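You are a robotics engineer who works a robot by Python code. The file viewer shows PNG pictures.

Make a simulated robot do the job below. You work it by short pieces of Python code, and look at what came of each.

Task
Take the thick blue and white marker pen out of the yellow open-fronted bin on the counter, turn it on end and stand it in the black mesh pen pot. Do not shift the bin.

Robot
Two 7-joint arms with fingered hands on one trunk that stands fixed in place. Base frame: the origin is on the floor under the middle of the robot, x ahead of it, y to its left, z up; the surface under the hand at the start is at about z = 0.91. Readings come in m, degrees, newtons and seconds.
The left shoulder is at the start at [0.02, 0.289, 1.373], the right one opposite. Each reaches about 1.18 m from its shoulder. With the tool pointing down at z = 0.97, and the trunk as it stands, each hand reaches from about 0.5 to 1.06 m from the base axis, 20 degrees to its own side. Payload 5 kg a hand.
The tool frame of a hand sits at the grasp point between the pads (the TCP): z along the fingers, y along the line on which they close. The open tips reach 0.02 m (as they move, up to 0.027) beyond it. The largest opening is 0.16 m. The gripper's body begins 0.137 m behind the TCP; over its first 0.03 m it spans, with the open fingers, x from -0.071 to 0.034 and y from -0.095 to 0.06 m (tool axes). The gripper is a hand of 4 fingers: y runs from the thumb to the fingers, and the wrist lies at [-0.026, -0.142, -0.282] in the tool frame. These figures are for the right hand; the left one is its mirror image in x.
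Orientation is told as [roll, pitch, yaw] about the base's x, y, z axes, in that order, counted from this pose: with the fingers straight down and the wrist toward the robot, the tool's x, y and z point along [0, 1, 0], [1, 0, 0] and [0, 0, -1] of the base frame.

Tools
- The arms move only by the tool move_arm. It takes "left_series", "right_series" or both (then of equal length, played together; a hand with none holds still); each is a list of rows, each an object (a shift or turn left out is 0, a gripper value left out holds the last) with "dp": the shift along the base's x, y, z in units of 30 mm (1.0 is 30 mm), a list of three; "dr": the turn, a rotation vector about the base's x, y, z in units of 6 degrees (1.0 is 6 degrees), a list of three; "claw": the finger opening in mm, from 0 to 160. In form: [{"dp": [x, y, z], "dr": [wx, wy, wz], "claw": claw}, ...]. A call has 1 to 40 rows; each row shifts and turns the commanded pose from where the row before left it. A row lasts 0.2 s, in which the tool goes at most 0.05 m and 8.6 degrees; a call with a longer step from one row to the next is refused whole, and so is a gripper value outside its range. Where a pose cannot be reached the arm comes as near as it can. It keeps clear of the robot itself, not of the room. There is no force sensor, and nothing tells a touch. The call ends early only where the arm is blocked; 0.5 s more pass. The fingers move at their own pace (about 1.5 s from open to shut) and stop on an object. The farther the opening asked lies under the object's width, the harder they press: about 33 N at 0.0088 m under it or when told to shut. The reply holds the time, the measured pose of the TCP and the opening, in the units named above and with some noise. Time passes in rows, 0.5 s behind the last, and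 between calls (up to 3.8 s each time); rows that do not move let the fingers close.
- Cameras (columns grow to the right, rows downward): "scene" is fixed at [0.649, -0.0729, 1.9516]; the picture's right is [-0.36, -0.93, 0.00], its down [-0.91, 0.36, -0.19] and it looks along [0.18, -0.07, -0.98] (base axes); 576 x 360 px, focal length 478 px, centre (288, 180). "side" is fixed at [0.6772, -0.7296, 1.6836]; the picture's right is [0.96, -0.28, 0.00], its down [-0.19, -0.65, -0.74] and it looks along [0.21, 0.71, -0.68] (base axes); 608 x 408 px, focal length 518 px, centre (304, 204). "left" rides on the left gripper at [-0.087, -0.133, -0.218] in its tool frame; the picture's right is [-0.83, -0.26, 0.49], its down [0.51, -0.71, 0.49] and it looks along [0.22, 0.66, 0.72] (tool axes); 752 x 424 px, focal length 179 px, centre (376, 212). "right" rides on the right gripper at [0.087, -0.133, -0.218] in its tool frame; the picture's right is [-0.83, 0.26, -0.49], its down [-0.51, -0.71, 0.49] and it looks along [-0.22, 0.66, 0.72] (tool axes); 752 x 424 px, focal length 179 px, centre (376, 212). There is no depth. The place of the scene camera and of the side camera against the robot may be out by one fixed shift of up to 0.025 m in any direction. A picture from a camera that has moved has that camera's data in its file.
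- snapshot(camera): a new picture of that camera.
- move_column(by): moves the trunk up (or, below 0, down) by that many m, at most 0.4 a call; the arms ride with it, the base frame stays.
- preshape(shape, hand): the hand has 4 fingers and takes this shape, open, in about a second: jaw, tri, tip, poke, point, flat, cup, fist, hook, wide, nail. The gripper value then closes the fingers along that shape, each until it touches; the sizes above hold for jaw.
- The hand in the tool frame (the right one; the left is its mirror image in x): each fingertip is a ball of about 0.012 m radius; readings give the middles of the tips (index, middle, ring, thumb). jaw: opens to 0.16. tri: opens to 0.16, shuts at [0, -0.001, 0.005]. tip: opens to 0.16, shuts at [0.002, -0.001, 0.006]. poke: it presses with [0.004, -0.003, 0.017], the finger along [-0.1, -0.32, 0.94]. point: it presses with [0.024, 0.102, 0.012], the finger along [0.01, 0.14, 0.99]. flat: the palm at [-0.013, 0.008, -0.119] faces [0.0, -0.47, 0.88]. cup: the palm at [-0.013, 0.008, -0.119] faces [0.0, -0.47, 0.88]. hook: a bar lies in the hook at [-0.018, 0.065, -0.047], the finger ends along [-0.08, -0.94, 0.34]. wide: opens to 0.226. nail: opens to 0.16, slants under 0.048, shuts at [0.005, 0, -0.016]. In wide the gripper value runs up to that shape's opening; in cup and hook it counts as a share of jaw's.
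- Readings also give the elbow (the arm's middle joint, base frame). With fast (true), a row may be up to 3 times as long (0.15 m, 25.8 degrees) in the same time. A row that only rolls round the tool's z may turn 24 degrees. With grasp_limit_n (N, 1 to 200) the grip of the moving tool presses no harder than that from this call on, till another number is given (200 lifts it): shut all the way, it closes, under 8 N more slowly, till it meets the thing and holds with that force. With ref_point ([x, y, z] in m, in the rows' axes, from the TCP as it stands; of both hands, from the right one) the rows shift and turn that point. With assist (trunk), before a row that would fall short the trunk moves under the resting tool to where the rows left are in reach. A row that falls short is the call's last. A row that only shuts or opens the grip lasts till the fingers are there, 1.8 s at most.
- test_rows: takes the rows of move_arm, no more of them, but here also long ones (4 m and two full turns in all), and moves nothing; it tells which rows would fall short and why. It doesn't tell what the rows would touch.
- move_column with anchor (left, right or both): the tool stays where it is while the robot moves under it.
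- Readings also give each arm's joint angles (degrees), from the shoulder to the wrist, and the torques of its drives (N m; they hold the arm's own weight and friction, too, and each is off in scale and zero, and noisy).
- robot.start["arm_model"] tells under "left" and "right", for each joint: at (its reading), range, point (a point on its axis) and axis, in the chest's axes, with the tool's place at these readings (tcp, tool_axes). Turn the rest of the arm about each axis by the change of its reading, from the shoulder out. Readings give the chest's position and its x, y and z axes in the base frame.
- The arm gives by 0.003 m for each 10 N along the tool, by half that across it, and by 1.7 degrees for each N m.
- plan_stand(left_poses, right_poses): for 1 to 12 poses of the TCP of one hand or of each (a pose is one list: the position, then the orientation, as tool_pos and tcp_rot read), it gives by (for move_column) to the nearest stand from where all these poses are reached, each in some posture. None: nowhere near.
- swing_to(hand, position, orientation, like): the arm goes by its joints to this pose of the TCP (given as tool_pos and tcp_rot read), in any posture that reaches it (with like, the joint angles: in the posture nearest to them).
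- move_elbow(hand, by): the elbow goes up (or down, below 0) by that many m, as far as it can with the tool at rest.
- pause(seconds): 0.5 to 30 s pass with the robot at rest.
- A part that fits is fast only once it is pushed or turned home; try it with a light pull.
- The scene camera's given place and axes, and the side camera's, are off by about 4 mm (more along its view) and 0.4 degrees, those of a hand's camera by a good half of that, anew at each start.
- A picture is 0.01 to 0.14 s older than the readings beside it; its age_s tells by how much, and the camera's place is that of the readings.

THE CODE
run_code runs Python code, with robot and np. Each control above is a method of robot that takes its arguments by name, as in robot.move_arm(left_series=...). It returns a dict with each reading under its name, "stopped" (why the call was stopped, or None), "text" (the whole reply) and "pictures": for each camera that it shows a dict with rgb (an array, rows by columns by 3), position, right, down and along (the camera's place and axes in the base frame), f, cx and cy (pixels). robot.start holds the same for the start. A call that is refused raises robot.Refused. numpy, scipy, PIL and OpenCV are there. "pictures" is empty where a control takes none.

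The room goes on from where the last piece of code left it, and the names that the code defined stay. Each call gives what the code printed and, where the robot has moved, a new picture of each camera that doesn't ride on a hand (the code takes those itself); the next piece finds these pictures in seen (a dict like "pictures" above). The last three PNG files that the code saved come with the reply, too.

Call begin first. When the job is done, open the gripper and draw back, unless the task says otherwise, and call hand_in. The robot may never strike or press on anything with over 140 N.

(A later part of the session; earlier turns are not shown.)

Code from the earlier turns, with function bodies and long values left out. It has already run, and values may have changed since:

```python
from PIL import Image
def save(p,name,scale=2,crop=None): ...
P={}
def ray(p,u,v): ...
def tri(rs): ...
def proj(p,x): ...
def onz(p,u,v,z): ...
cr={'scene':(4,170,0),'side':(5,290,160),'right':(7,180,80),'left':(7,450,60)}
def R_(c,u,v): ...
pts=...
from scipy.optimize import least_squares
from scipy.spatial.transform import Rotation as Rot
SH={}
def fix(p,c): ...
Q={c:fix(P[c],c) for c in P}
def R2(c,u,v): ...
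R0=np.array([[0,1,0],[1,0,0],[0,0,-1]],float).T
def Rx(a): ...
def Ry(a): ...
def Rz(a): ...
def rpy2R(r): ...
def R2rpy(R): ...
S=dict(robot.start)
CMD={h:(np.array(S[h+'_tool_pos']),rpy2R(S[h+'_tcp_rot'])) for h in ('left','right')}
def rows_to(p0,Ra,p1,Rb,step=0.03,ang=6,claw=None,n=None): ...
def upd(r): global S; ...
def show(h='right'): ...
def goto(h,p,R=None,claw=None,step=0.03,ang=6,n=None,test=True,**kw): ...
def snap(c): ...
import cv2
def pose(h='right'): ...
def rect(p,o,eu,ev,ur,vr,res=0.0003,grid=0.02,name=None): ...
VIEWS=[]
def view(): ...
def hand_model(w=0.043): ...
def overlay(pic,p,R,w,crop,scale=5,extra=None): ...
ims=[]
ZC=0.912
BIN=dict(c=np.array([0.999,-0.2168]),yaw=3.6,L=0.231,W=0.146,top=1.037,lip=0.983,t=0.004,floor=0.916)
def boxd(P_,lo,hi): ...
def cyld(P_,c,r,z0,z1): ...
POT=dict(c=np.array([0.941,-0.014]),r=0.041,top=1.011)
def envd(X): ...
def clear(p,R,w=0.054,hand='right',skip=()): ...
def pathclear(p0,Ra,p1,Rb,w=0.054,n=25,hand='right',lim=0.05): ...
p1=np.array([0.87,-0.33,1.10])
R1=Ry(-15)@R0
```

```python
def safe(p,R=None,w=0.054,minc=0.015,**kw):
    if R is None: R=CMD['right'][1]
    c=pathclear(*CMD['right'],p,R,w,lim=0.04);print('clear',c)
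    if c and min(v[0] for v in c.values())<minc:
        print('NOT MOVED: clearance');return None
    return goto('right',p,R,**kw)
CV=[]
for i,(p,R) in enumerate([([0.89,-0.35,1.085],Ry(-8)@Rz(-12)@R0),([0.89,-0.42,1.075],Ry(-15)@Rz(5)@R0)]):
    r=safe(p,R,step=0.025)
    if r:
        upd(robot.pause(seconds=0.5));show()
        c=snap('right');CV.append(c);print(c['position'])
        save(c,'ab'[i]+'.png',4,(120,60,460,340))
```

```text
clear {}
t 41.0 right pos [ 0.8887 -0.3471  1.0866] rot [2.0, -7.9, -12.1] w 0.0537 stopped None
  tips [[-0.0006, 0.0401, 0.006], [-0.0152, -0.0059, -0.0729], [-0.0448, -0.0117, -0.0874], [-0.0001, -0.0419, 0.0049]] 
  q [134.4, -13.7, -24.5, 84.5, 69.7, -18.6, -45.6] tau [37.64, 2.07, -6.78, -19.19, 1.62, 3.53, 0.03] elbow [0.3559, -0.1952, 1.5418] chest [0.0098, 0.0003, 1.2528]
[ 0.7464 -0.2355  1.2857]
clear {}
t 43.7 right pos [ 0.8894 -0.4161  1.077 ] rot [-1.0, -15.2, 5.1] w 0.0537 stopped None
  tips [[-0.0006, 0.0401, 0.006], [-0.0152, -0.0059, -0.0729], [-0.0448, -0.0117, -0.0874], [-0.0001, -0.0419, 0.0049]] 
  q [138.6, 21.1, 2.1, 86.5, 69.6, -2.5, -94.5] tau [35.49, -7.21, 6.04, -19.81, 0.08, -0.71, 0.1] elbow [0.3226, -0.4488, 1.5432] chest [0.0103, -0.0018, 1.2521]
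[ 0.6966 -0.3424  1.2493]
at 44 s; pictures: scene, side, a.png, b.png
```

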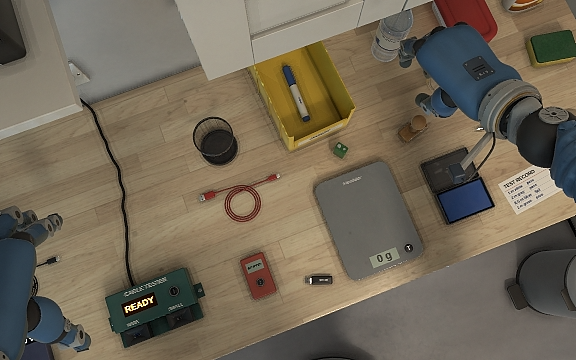

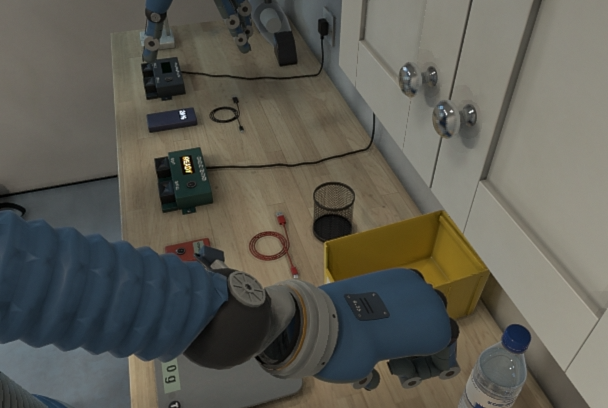

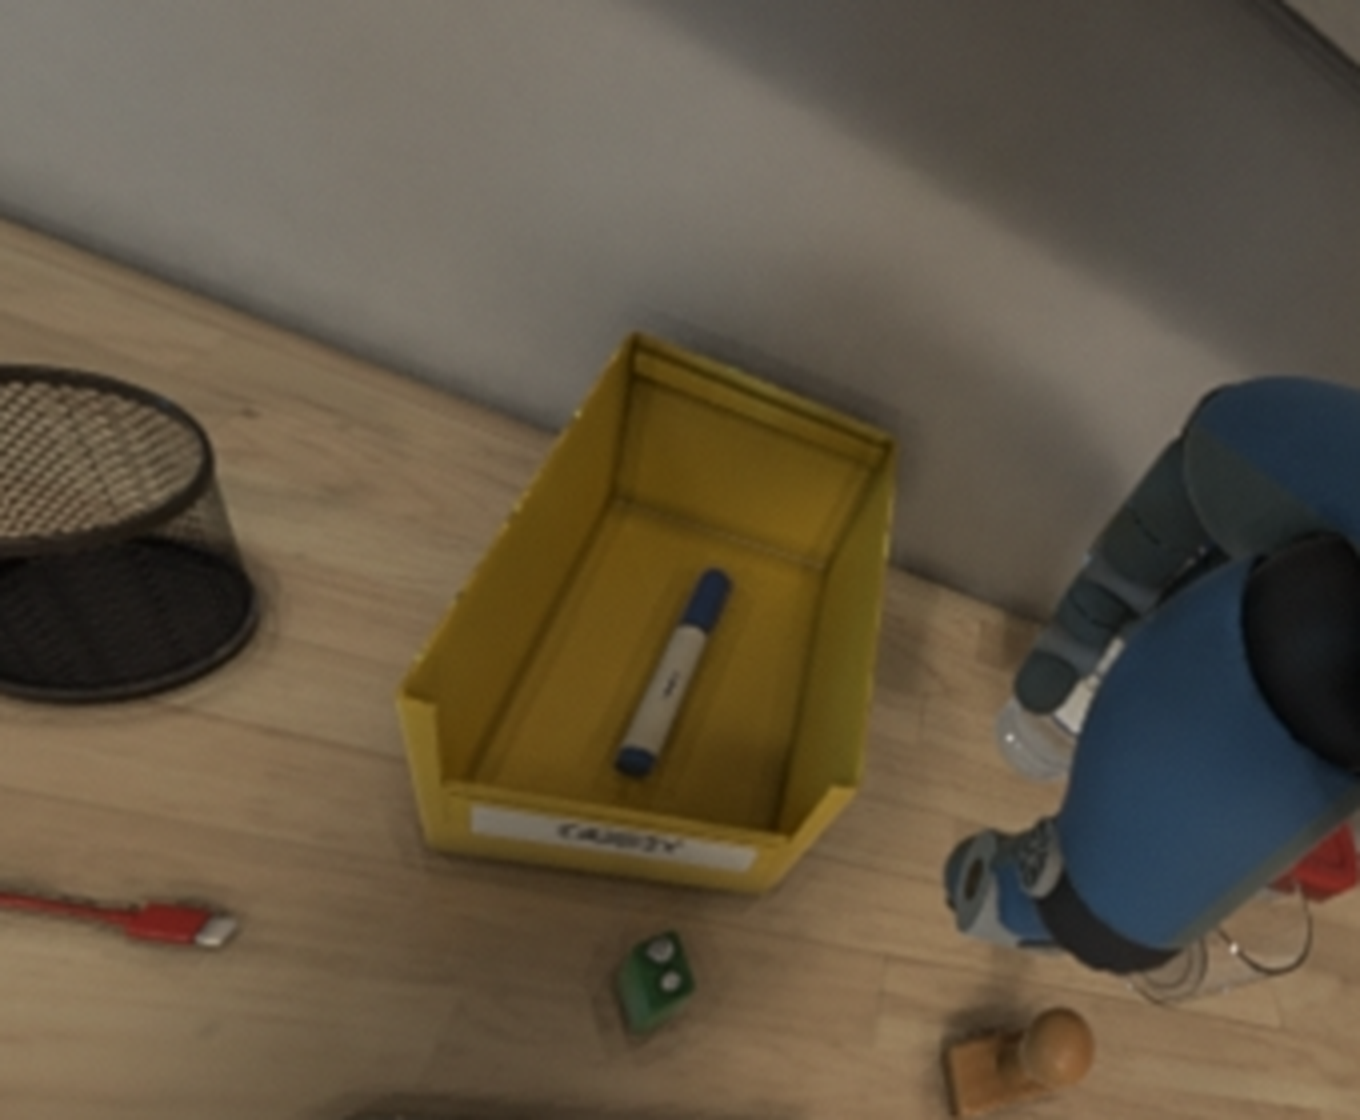

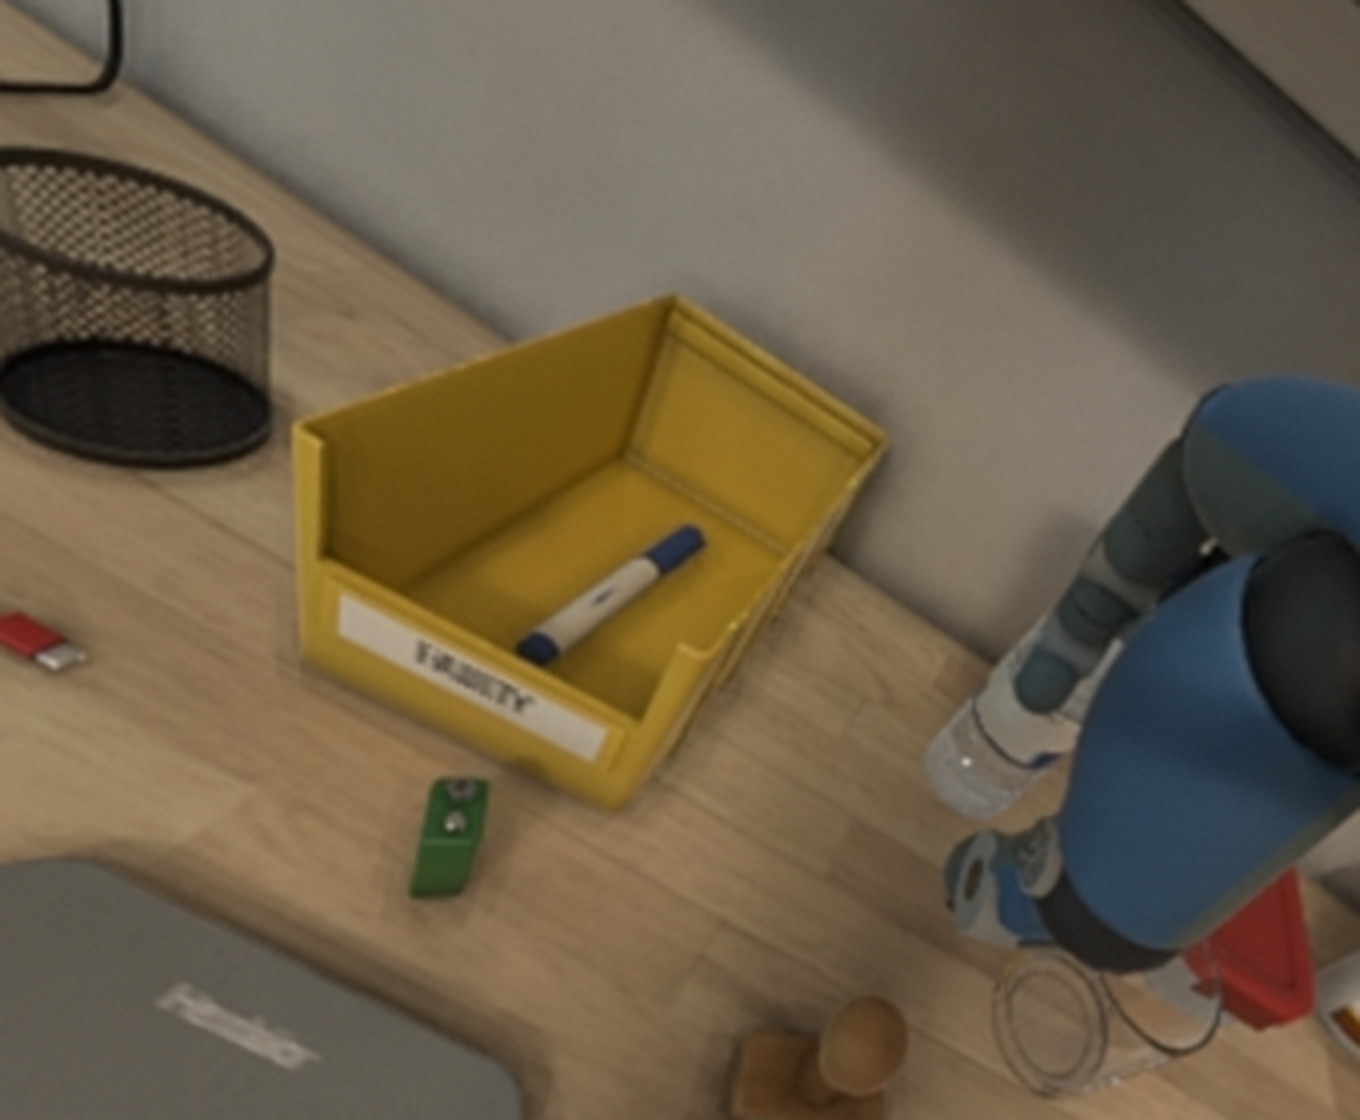

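```python
cams={'scene':P['scene'],'side':P['side'],'right':P['right'],'left':P['left'],'c1':CV[0],'c2':CV[1]}
cr.update(c1=(4,120,60),c2=(4,120,60))
import copy
pts2=copy.deepcopy(pts)
add={'bin FL top':((400,692),(294,424)),'bin FR top':((860,792),(703,657)),'bin BL top':((637,333),(676,293)),'bin BR top':((895,440),(888,438)),
'floor BL':((617,497),(627,457)),'floor BR':((825,568),None),'lip L':((443,783),(322,558)),'lip R':((790,836),(640,722)),'bin FL bot':((428,848),(302,662)),'bin FR bot':((768,890),(614,808)),
'tail':((634,764),(533,651)),'cap end':((716,579),(696,537)),'cap/white':((695,630),(655,566)),'batt top':((665,965),(456,808))}
for k,(a,b) in add.items():
    pts2.setdefault(k,{})['c1']=a
    if b: pts2[k]['c2']=b
pts2['floor BR']['left']=(524,378);pts2['bin FR bot']['right']=(820,860)
keys=list(pts2)
def camfix(x):
    out={}
    for c,p in cams.items():
        q=dict(p);i={'scene':0,'side':1,'left':2}.get(c,3);d=x[6*i:6*i+6]
        M=np.array([p['right'],p['down'],p['along']]).T
        M2=M@Rot.from_rotvec(d[3:]).as_matrix()
        q['position']=p['position']+M@d[:3];q['right'],q['down'],q['along']=M2.T;out[c]=q
    return out
X0=np.array([tri([ray(Q.get(c,cams[c]),cr[c][1]+u/cr[c][0],cr[c][2]+v/cr[c][0]) for c,(u,v) in pts2[k].items()])[0] for k in keys])
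sig=np.array([0.015]*3+[0.007]*3+[0.015]*3+[0.007]*3+[0.002]*3+[0.004]*3+[0.002]*3+[0.004]*3)
def res(x):
    cc=camfix(x[:24]);X=x[24:].reshape(-1,3);o=[x[:24]/sig]
    for k,xx in zip(keys,X):
        for c,(u,v) in pts2[k].items():
            s,x0,y0=cr[c];o.append((proj(cc[c],xx)-[x0+u/s,y0+v/s])/0.6)
    return np.concatenate(o)
o=least_squares(res,np.r_[np.zeros(24),X0.ravel()],loss='soft_l1',x_scale=0.01)
CX=o.x[:24];print(CX.reshape(4,6).round(4),np.sqrt(np.mean(o.fun**2)))
XP=dict(zip(keys,o.x[24:].reshape(-1,3)))
for k in keys: print(k,XP[k].round(4))
def fix(p,c):
    q=dict(p);i={'scene':0,'side':1,'left':2}.get(c,3);d=CX[6*i:6*i+6]
    M=np.array([p['right'],p['down'],p['along']]).T;M2=M@Rot.from_rotvec(d[3:]).as_matrix()
    q['position']=np.array(p['position'])+M@d[:3];q['right'],q['down'],q['along']=M2.T;return q
CC=camfix(CX)
ims=[rect(CC[c],np.array([0,0,0.926]),np.array([1.,0,0]),np.array([0,-1.,0]),(0.9,1.1),(0.17,0.26),res=0.0002,grid=0.01) for c in ('scene','c1','c2')]
Image.fromarray(np.vstack(ims)).save('a.png')
```

```text
[[-0.0091  0.0165  0.0081 -0.0018  0.0032 -0.001 ]
 [-0.0029 -0.0029  0.0019 -0.0074 -0.0019  0.0051]
 [ 0.0008  0.0005 -0.001   0.0008  0.0027  0.0042]
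 [ 0.001   0.0027  0.0051 -0.0052  0.0007  0.001 ]] 0.7413278198891052
bin FL top [ 0.8792 -0.1579  1.0326]
bin FR top [ 0.8866 -0.3034  1.0328]
bin BL top [ 1.1089 -0.143   1.0309]
bin BR top [ 1.1175 -0.2886  1.0306]
bin FL bot [ 0.88   -0.162   0.9099]
lip L [ 0.8782 -0.17    0.9792]
lip R [ 0.888  -0.2923  0.9785]
floor BL [ 1.1049 -0.1493  0.9117]
cap end [ 1.0657 -0.2225  0.922 ]
cap/white [ 1.0183 -0.223   0.9245]
tail [ 0.9304 -0.221   0.9224]
pot top [ 0.9434 -0.0184  1.0024]
pot bot [ 0.9435 -0.0182  0.9133]
batt top [ 0.8377 -0.2624  0.955 ]
floor BR [ 1.1119 -0.2839  0.9114]
bin FR bot [ 0.8873 -0.2992  0.9176]
at 44 s; pictures: a.png
```

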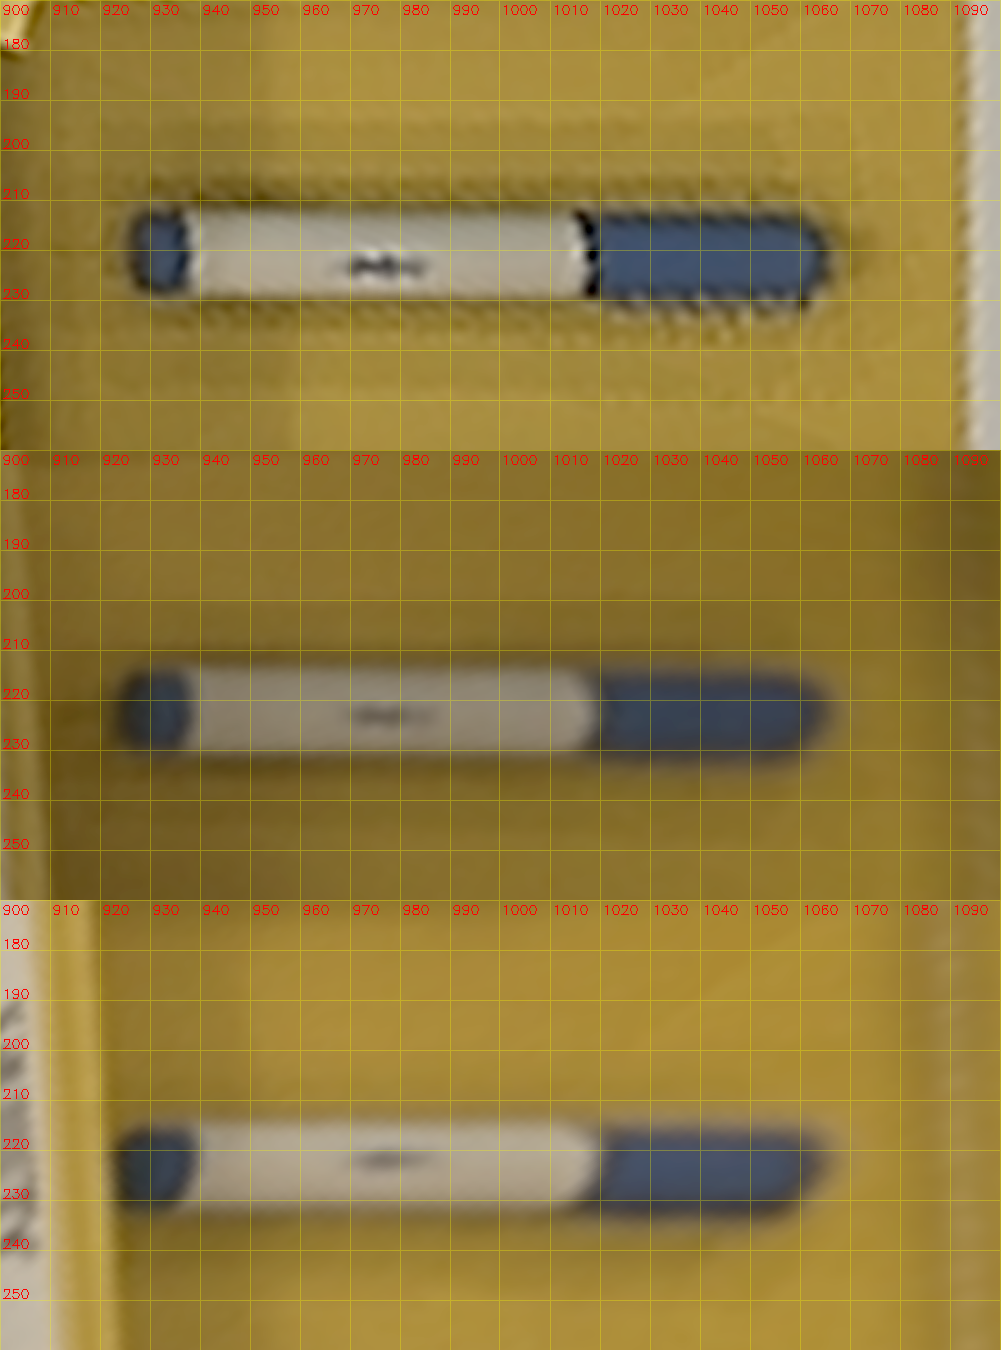

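```python
ZC=0.910
BIN.update(c=np.array([0.998,-0.2232]),yaw=3.7,top=1.033,lip=0.980,floor=0.9125)
POT.update(c=np.array([0.9434,-0.0183]),top=1.005)
def G(yaw,pitch,roll=0): return Ry(-pitch)@Rx(roll)@Rz(yaw)@R0
for yaw,pitch,roll,w in [(44,8,0,0.05),(44,8,-2,0.05),(44,8,-4,0.05),(48,8,-2,0.03),(50,9,-3,0.02),(50,9,-5,0.02)]:
    R=G(yaw,pitch,roll);p=np.array([0.986,-0.222,0.933])
    c=clear(p,R,w);C,Rr,N=hand_model(w);X=p+C@R.T
    print(yaw,pitch,roll,w,{k:v for k,v in c.items() if v[0]<0.03},'tips',X[N.index('tt')].round(4),X[N.index('it')].round(4),'wrist',X[N.index('wr')].round(3))
    print('   ',robot.test_rows(right_series=rows_to(*CMD['right'],p,R,n=1))['text'].split('\n')[0])
# check of the new calibration on the hand itself
A,p,R,w,t=VIEWS[3]
def unfix(pic,c):
    q=dict(pic);q['position']=pic['position']-SH[c];return q
rect(fix(unfix(A['scene'],'scene'),'scene'),p,R[:,1],R[:,2],(-0.1,0.1),(-0.06,0.04),res=0.0002,grid=0.01,name='a.png');print(t)
```

```text
44 8 0 0.05 {'wallL': (0.0076, 'ip'), 'wallR': (0.0118, 'tk'), 'lip': (0.0259, 'tk'), 'flR': (0.0258, 'tk'), 'counter': (0.0012, 'tt')} tips [ 0.9589 -0.2499  0.9247] [ 1.013  -0.1957  0.9295] wrist [ 0.863 -0.339  1.201]
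    every row is in reach
44 8 -2 0.05 {'wallL': (0.0059, 'ip'), 'wallR': (0.0145, 'tk'), 'lip': (0.0266, 'tk'), 'flR': (0.0271, 'tk'), 'counter': (0.0022, 'tt')} tips [ 0.9588 -0.25    0.9257] [ 1.0131 -0.1959  0.9286] wrist [ 0.863 -0.329  1.204]
    every row is in reach
44 8 -4 0.05 {'wallL': (0.0044, 'ip'), 'wallR': (0.0172, 'tk'), 'lip': (0.0273, 'tk'), 'flR': (0.0285, 'tk'), 'counter': (0.0032, 'tt')} tips [ 0.9586 -0.2501  0.9267] [ 1.0133 -0.1962  0.9277] wrist [ 0.862 -0.319  1.208]
    every row is in reach
48 8 -2 0.03 {'wallL': (0.0072, 'ip'), 'wallR': (0.0141, 'tk'), 'counter': (0.0032, 'tt')} tips [ 0.9674 -0.2445  0.9267] [ 1.0046 -0.2016  0.9276] wrist [ 0.871 -0.335  1.206]
    every row is in reach
50 9 -3 0.02 {'wallL': (0.0055, 'ip-ib'), 'wallR': (0.0156, 'tk'), 'counter': (0.0038, 'tt')} tips [ 0.9714 -0.2414  0.9273] [ 1.0008 -0.2049  0.9271] wrist [ 0.87  -0.333  1.206]
    every row is in reach
50 9 -5 0.02 {'wallL': (0.0018, 'ip-ib'), 'wallR': (0.0184, 'tk'), 'counter': (0.0036, 'it')} tips [ 0.9713 -0.2415  0.9279] [ 1.0009 -0.2052  0.9266] wrist [ 0.87  -0.322  1.21 ]
    every row is in reach
[[ 0.0013  0.0376  0.0055]
 [-0.0159 -0.0055 -0.0737]
 [-0.0448 -0.0117 -0.0874]
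 [ 0.0011 -0.0403  0.0042]]
at 44 s; pictures: scene, side, a.png
```

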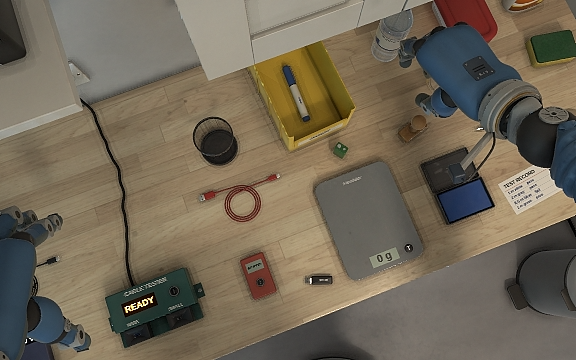

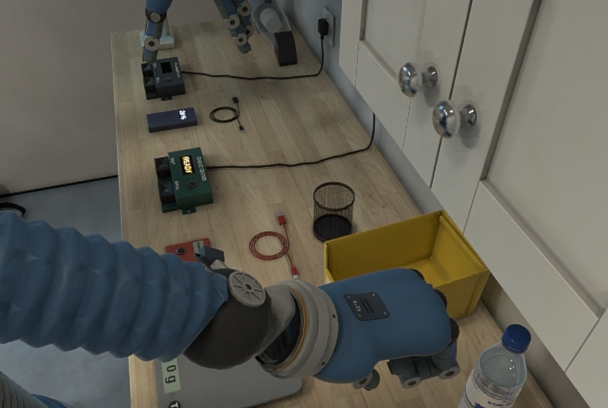

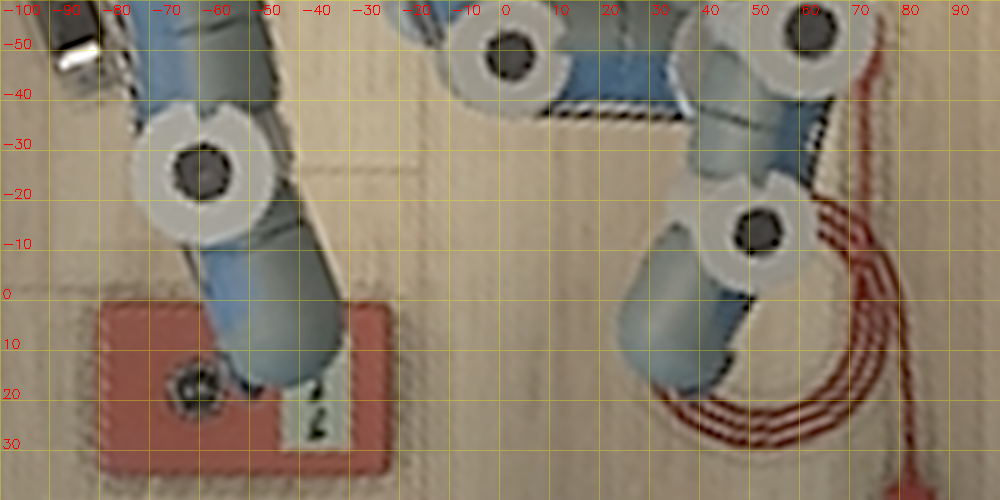

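```python
_hm=hand_model
def hand_model(w=0.043):
    C,Rr,N=_hm(w);C=C.copy()
    for i,n in enumerate(N):
        if n not in('tt','it','mt','rt','wr','cam'): C[i]+=[0,0.001,-0.0035]
    return C,Rr,N
TGT=[CMD['right'][0].copy(),CMD['right'][1].copy()]
def go(p,R=None,w=0.05,minc=0.015,claw=None,step=0.025,ang=5,skip=(),**kw):
    # aim so that the measured pose lands on p
    if R is None: R=CMD['right'][1]
    pm,Rm=pose()
    c=pathclear(pm,Rm,p,R,w,lim=0.03);c={k:v for k,v in c.items() if k not in skip};print('clear',c)
    if c and min(v[0] for v in c.values())<minc:
        print('NOT MOVED: clearance');return None
    off=CMD['right'][0]-pm
    r=goto('right',np.array(p)+off,R,claw=claw,step=step,ang=ang,**kw)
    if r:
        pm,Rm=pose();print('  at',pm.round(4),'err mm',((pm-p)*1000).round(1),'rot err',Rot.from_matrix(Rm@R.T).as_rotvec(degrees=True).round(2),'w',S['right_grip_width'],'q',S['right_joint angles'],'elb',S['right_elbow'])
    return r
r=go([0.86,-0.36,1.12],G(20,20))
r=r and go([0.88,-0.2235,1.11],G(43,20,-1),claw=50)
r=r and go([0.965,-0.2245,1.06],G(43,13,-1))
def binlines():
    B=BIN;l=B['L']/2;w=B['W']/2;f=lambda x,y,z:np.array([*B['c'],0])+Rz(B['yaw'])@[x,y,z]
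    T=B['top'];F=B['floor'];wi=w-0.004
    return [(f(-l,w,T),f(l,w,T)),(f(-l,-w,T),f(l,-w,T)),(f(l,w,T),f(l,-w,T)),(f(-l,w,B['lip']),f(-l,-w,B['lip'])),(f(-l,w,T),f(-l,w,ZC)),(f(-l,-w,T),f(-l,-w,ZC))]
def ov2(pic,crop,scale,model=True,pts_=()):
    p,R=pose()
    if model: im=overlay(pic,p,R,S['right_grip_width'],crop,scale)
    else:
        im=np.array(Image.fromarray(np.asarray(pic['rgb']).astype(np.uint8)).crop(crop).resize(((crop[2]-crop[0])*scale,(crop[3]-crop[1])*scale),Image.LANCZOS));im=(255*(im/255.)**0.7).astype(np.uint8)
    f=lambda X:tuple(int(v) for v in (proj(pic,X)-crop[:2])*scale)
    if model:
        for a,b in binlines(): cv2.line(im,f(a),f(b),(0,255,255),1)
    for X in pts_: cv2.drawMarker(im,f(np.array(X)),(0,255,0),0,12,1)
    return im
def tipsW():
    p,R=pose();return p+np.array(S['right_fingertips'])@R.T
def look(model=True,pts_=()):
    global L_
    L_={c:snap(c) for c in ('right','scene','side')}
    t=tipsW();pp=[t[0],t[3]]+list(pts_)
    Image.fromarray(ov2(L_['right'],(270,130,470,340),5,model,pp)).save('a.png')
    Image.fromarray(ov2(L_['scene'],(230,20,400,190),6,model,pp)).save('b.png')
    Image.fromarray(ov2(L_['side'],(300,170,510,370),5,model,pp)).save('c.png')
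look(pts_=[XP['tail'],XP['cap end']])
```

```text
clear {}
  at [ 0.8591 -0.3615  1.1196] err mm [-0.9 -1.5 -0.4] rot err [-0.   -0.27 -0.11] w 0.0537 q [143.8, 29.7, 11.9, 94.2, 59.1, 0.6, -104.8] elb [0.2799, -0.5047, 1.5484]
clear {}
  at [ 0.8784 -0.221   1.1092] err mm [-1.6  2.5 -0.8] rot err [ 0.21  0.1  -0.15] w 0.0508 q [138.8, 12.9, 9.6, 85.6, 55.0, -16.2, -104.1] elb [0.3365, -0.3836, 1.5617]
clear {'cab': (0.0197, 'fl', 1.0)}
  at [ 0.9635 -0.2272  1.0599] err mm [-1.5 -2.7 -0.1] rot err [ 0.11 -0.17 -0.24] w 0.0508 q [122.7, 3.2, -1.6, 57.3, 49.2, -34.6, -83.8] elb [0.4152, -0.3148, 1.4666]
at 50 s; pictures: scene, side, a.png, b.png, c.png
```

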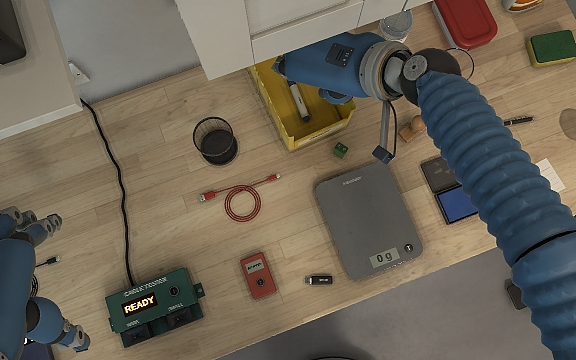

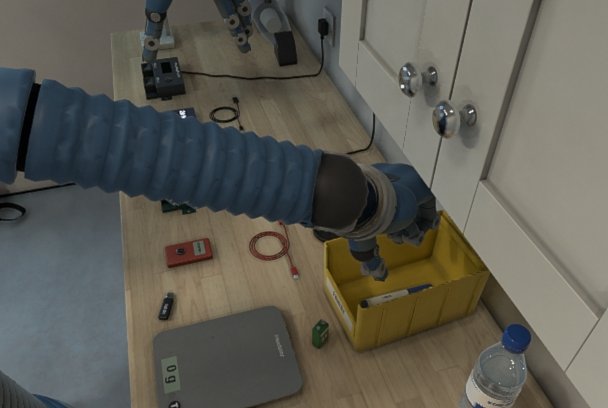

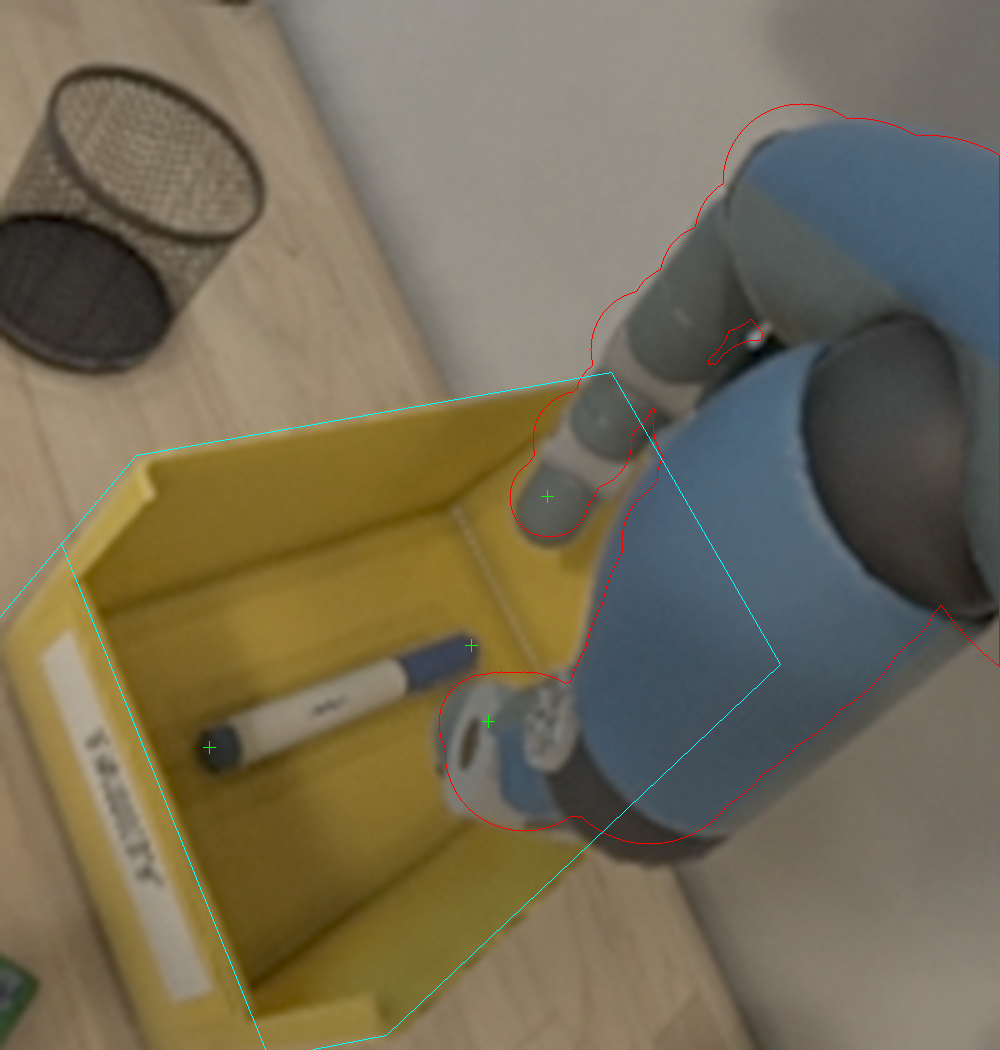

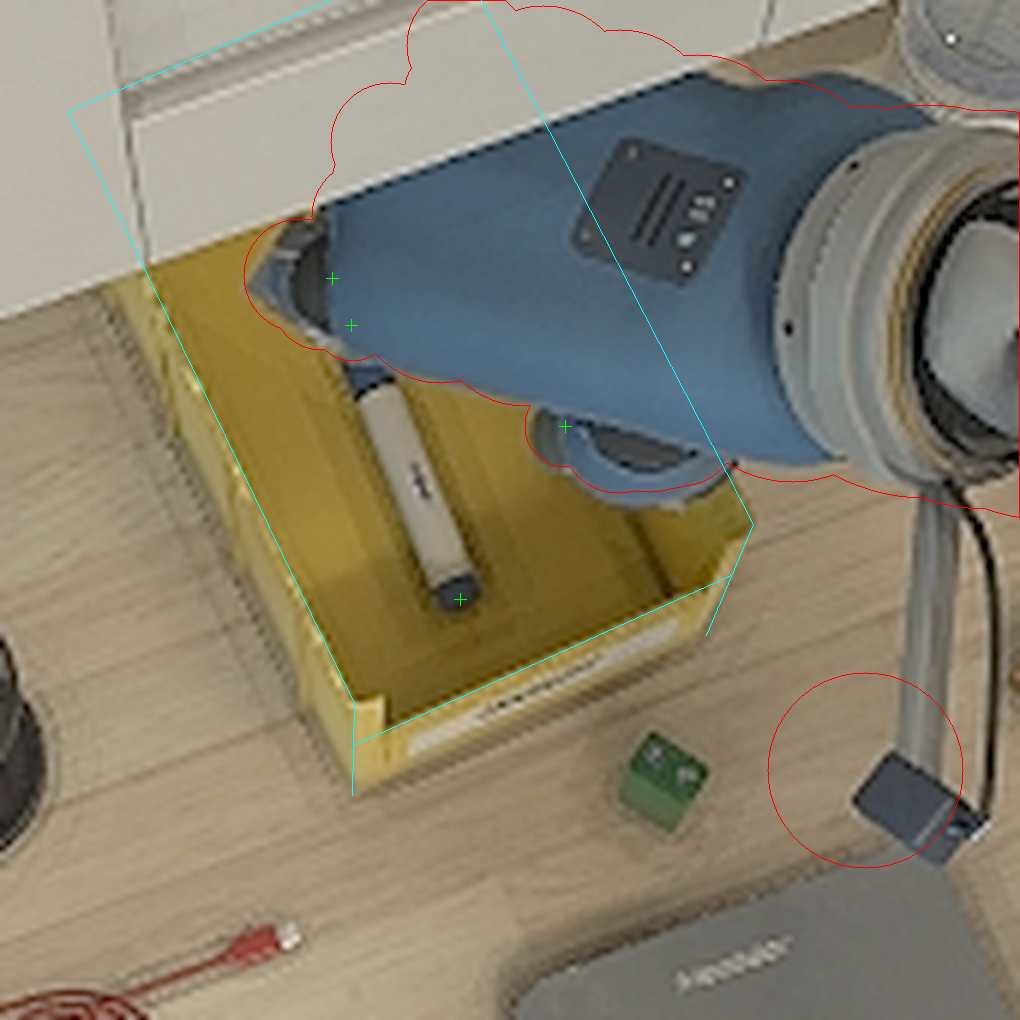

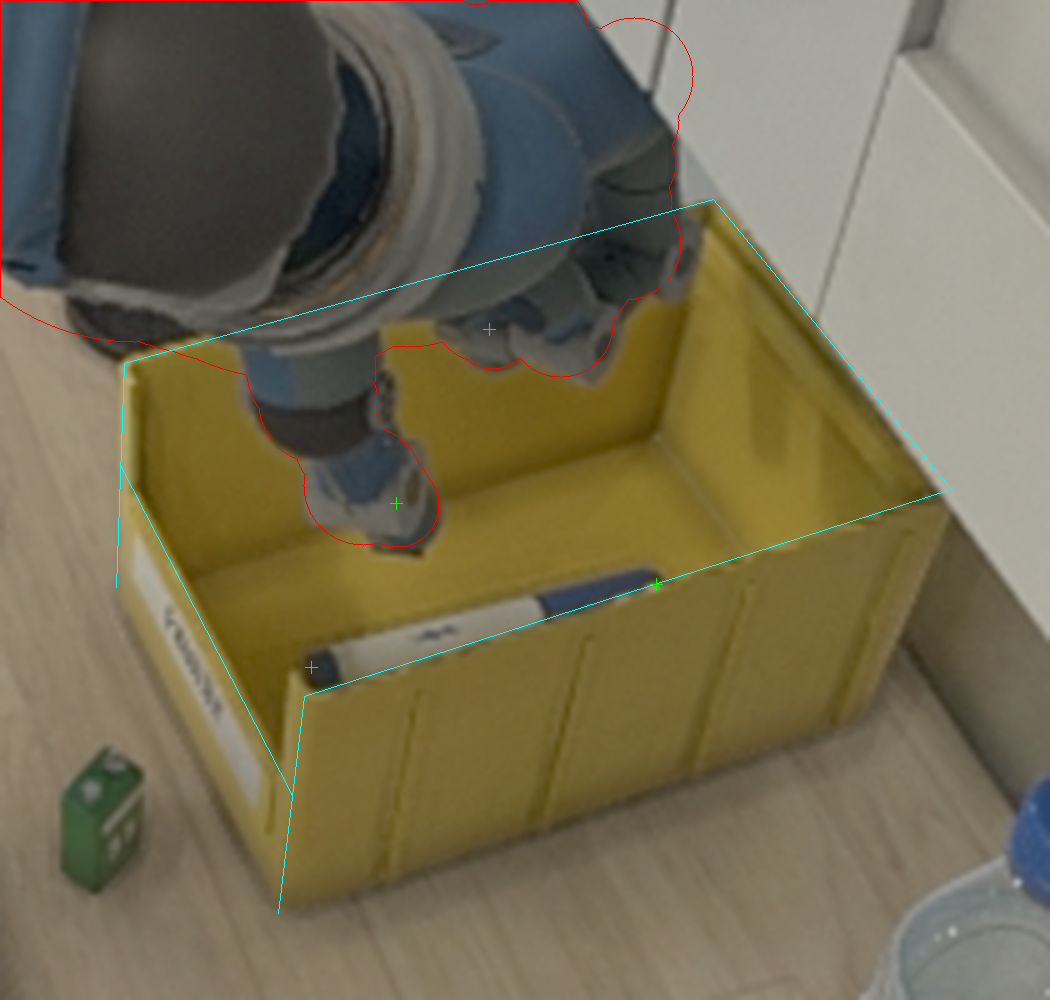

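```python
raw={c:upd(robot.snapshot(camera=c))['pictures'][c] for c in ('right','scene','side')}
pN,RN=pose();tW=tipsW()
print('raw proj index',proj(raw['right'],tW[0]),'fixed',proj(fix(raw['right'],'right'),tW[0]))
im=ov2(raw['right'],(355,205,405,255),16,False,[tW[0]]);Image.fromarray(im).save('a.png')
print('raw side thumb',proj(fix(raw['side'],'side'),tW[3]))
save(raw['right'],'b.png',2)
```

```text
raw proj index [380.07851091 231.55644255] fixed [379.43863353 229.28695342]
raw side thumb [379.2512661  270.74432259]
at 50 s; pictures: a.png, b.png
```

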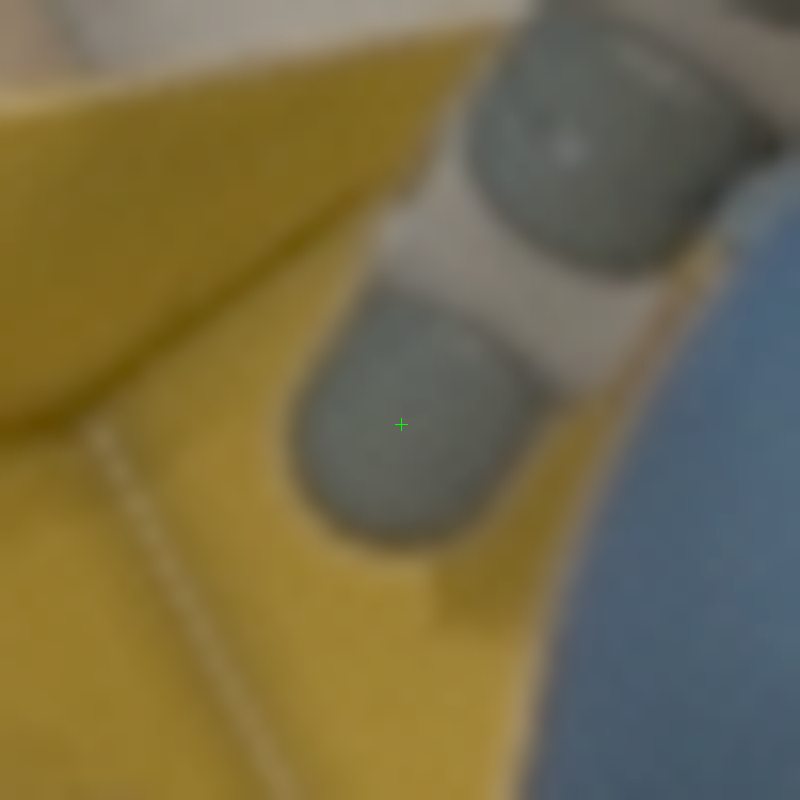

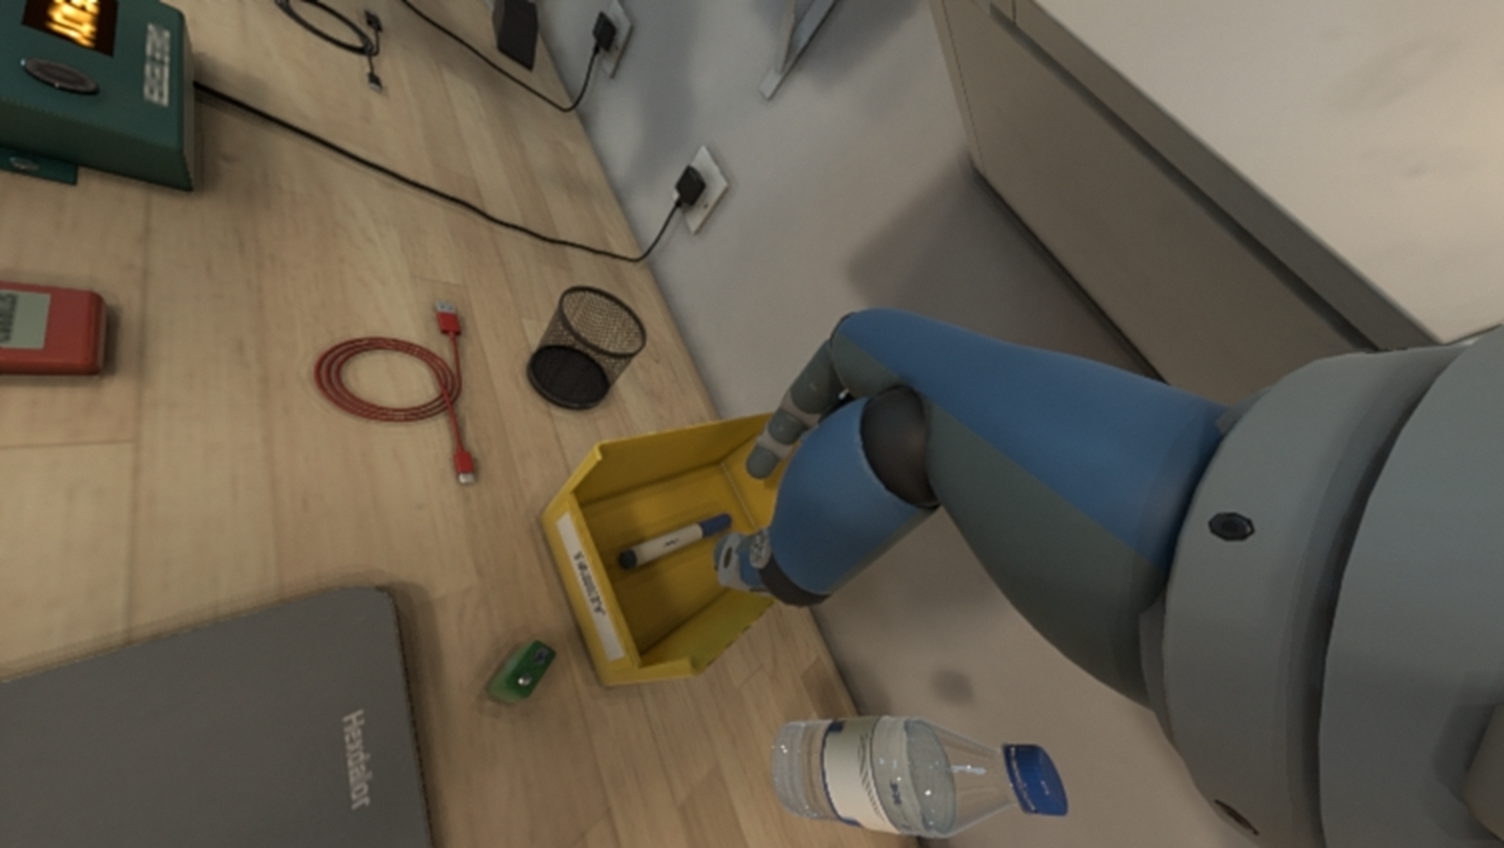

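```python
def camraw(p,dh=np.zeros(3),dr=np.zeros(3)):
    q=dict(p);M=np.array([p['right'],p['down'],p['along']]).T
    M2=M@Rot.from_rotvec([0.0035,0,0]).as_matrix()@Rot.from_rotvec(dr).as_matrix()
    q['position']=np.array(p['position'])+dh;q['right'],q['down'],q['along']=M2.T;return q
print(proj(camraw(raw['right']),tW[0]))
def solveDH(pic,obs,crop):
    s,x0,y0=crop
    def f(x):
        q=camraw(pic,x[:3],x[3:])
        return np.concatenate([(proj(q,XP[k])-[x0+u/s,y0+v/s])/0.7 for k,(u,v) in obs.items()]+[x[:3]/0.005,x[3:]/0.003])
    o=least_squares(f,np.zeros(6),x_scale=0.003);print('DH mm',(o.x[:3]*1000).round(1),'rot deg',np.degrees(o.x[3:]).round(2),'res',(o.fun[:-6]*0.7).round(1));return o.x[:3]
for c in ('right','c1','c2'):
    solveDH(cams[c],{k:v[c] for k,v in pts2.items() if c in v},cr[c])
DH=solveDH(raw['right'],{'bin FL top':(136,457),'bin FR top':(385,1035),'floor BL':(453,508),'lip L':(80,578),'lip R':(255,1022),'tail':(212,750),'cap end':(470,648),'cap/white':(400,678),'batt top':((534/2-270)*5,(665/2-130)*5)},(5,270,130))
```

```text
[380.08009521 232.19101164]
DH mm [-0.9 -4.7 -6.3] rot deg [-0.19  0.09  0.09] res [-1.3 -0.3  0.8  0.2  0.2  0.1  0.1  0.9 -0.1  0.1  0.2 -0.3 -0.6  0.2
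  0.6 -0.  -0.   0.5 -0.4  0.3  0.6 -0.5  0.5 -0.   0.3  0.  -0.  -0.1
 -0.5 -0.3]
DH mm [ 0.4 -3.6 -6.4] rot deg [-0.14  0.07  0.01] res [-0.1 -0.4 -0.7 -0.5 -0.4 -0.3  0.6  0.4  0.4 -0.   0.9 -0.3 -0.2  0.2
 -0.4  0.8  0.8 -1.   0.2 -0.  -0.6  0.6 -0.1  0.3  0.1  0.7 -0.2  0.5]
DH mm [ 2.4 -4.6 -4.6] rot deg [-0.17 -0.02  0.06] res [ 0.4 -0.3  0.4 -0.1  0.2  0.7  0.2  0.3 -0.3 -0.4  0.   0.2 -0.1  0.1
  0.4  0.2  0.  -0.6 -0.9  0.2 -0.5  0.3 -0.2 -0.4  0.4  0.2]
DH mm [ 2.9 -3.  -3.6] rot deg [-0.05  0.01  0.06] res [ 1.6  0.  -0.   0.2  0.1 -0.1 -0.5  1.2 -0.2 -2.2 -0.1 -0.2  0.5  0.2
  0.3  0.1 -1.1  0.9]
at 50 s; pictures: none, as the robot has not moved
```

```python
cams['c3']=raw['right'];cr['c3']=(5,270,130)
for k,uv in {'bin FL top':(136,457),'bin FR top':(385,1035),'floor BL':(453,508),'lip L':(80,578),'lip R':(255,1022),'tail':(212,750),'cap end':(470,648),'cap/white':(400,678)}.items(): pts2[k]['c3']=uv
A,pv,Rv,wv,tv=VIEWS[3];scf=fix(unfix(A['scene'],'scene'),'scene')
known=[('c3',tW[0],np.array([380.0,232.2]),0.3),
 ('scene',pv+Rv@tv[3],proj(scf,pv+Rv@[tv[3][0],-0.0435,0.005]),0.6),('scene',pv+Rv@tv[0],proj(scf,pv+Rv@[tv[0][0],0.0355,0.0065]),0.6)]
def res2(x):
    cc=camfix(x[:24]);return np.concatenate([res(x)]+[(proj(cc[c],X)-uv)/s for c,X,uv,s in known])
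o=least_squares(res2,np.r_[CX,np.array([XP[k] for k in keys]).ravel()],x_scale=0.01)
CX=o.x[:24];print(CX.reshape(4,6).round(4),np.sqrt(np.mean(o.fun**2)),o.fun[-6:].round(1))
XP=dict(zip(keys,o.x[24:].reshape(-1,3)))
for k in keys: print(k,XP[k].round(4))
cs=np.array([XP['bin %s top'%k] for k in('FL','FR','BL','BR')]);ax=cs[2:].mean(0)-cs[:2].mean(0)
BIN.update(c=cs.mean(0)[:2],yaw=np.degrees(np.arctan2(ax[1],ax[0])),top=cs[:,2].mean(),lip=XP['lip L'][2]);print(BIN,np.linalg.norm(cs[0]-cs[1]),np.linalg.norm(ax))
POT.update(c=XP['pot top'][:2],top=XP['pot top'][2]+0.003)
look(pts_=[XP['tail'],XP['cap end']])
```

```text
[[-0.01    0.0117  0.012  -0.0057  0.0036 -0.0031]
 [-0.002  -0.0076  0.0039 -0.0099 -0.0036  0.0042]
 [ 0.0011  0.0001 -0.0008  0.0013  0.0025  0.0021]
 [ 0.0005 -0.0001  0.0042 -0.0036  0.0015 -0.004 ]] 0.8521317105027368 [-1.6 -3.  -0.3 -0.6  0.4  0. ]
bin FL top [ 0.8789 -0.1569  1.035 ]
bin FR top [ 0.8869 -0.3014  1.0358]
bin BL top [ 1.1075 -0.1417  1.0338]
bin BR top [ 1.1164 -0.2865  1.034 ]
bin FL bot [ 0.8801 -0.1613  0.9125]
lip L [ 0.8787 -0.1688  0.982 ]
lip R [ 0.8882 -0.2916  0.981 ]
floor BL [ 1.1031 -0.1487  0.9155]
cap end [ 1.0643 -0.221   0.9253]
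cap/white [ 1.0174 -0.2218  0.9279]
tail [ 0.9299 -0.2201  0.926 ]
pot top [ 0.9424 -0.0181  1.0053]
pot bot [ 0.9425 -0.018   0.9165]
batt top [ 0.8384 -0.2614  0.9576]
floor BR [ 1.1114 -0.2821  0.9151]
bin FR bot [ 0.8882 -0.2979  0.9202]
{'c': array([ 0.99741531, -0.22162947]), 'yaw': np.float64(3.7457374769927654), 'L': 0.231, 'W': 0.146, 'top': np.float64(1.0346268979658768), 'lip': np.float64(0.9820170781137686), 't': 0.004, 'floor': 0.9125} 0.14477064184750496 0.22958557060555615
at 50 s; pictures: a.png, b.png, c.png
```

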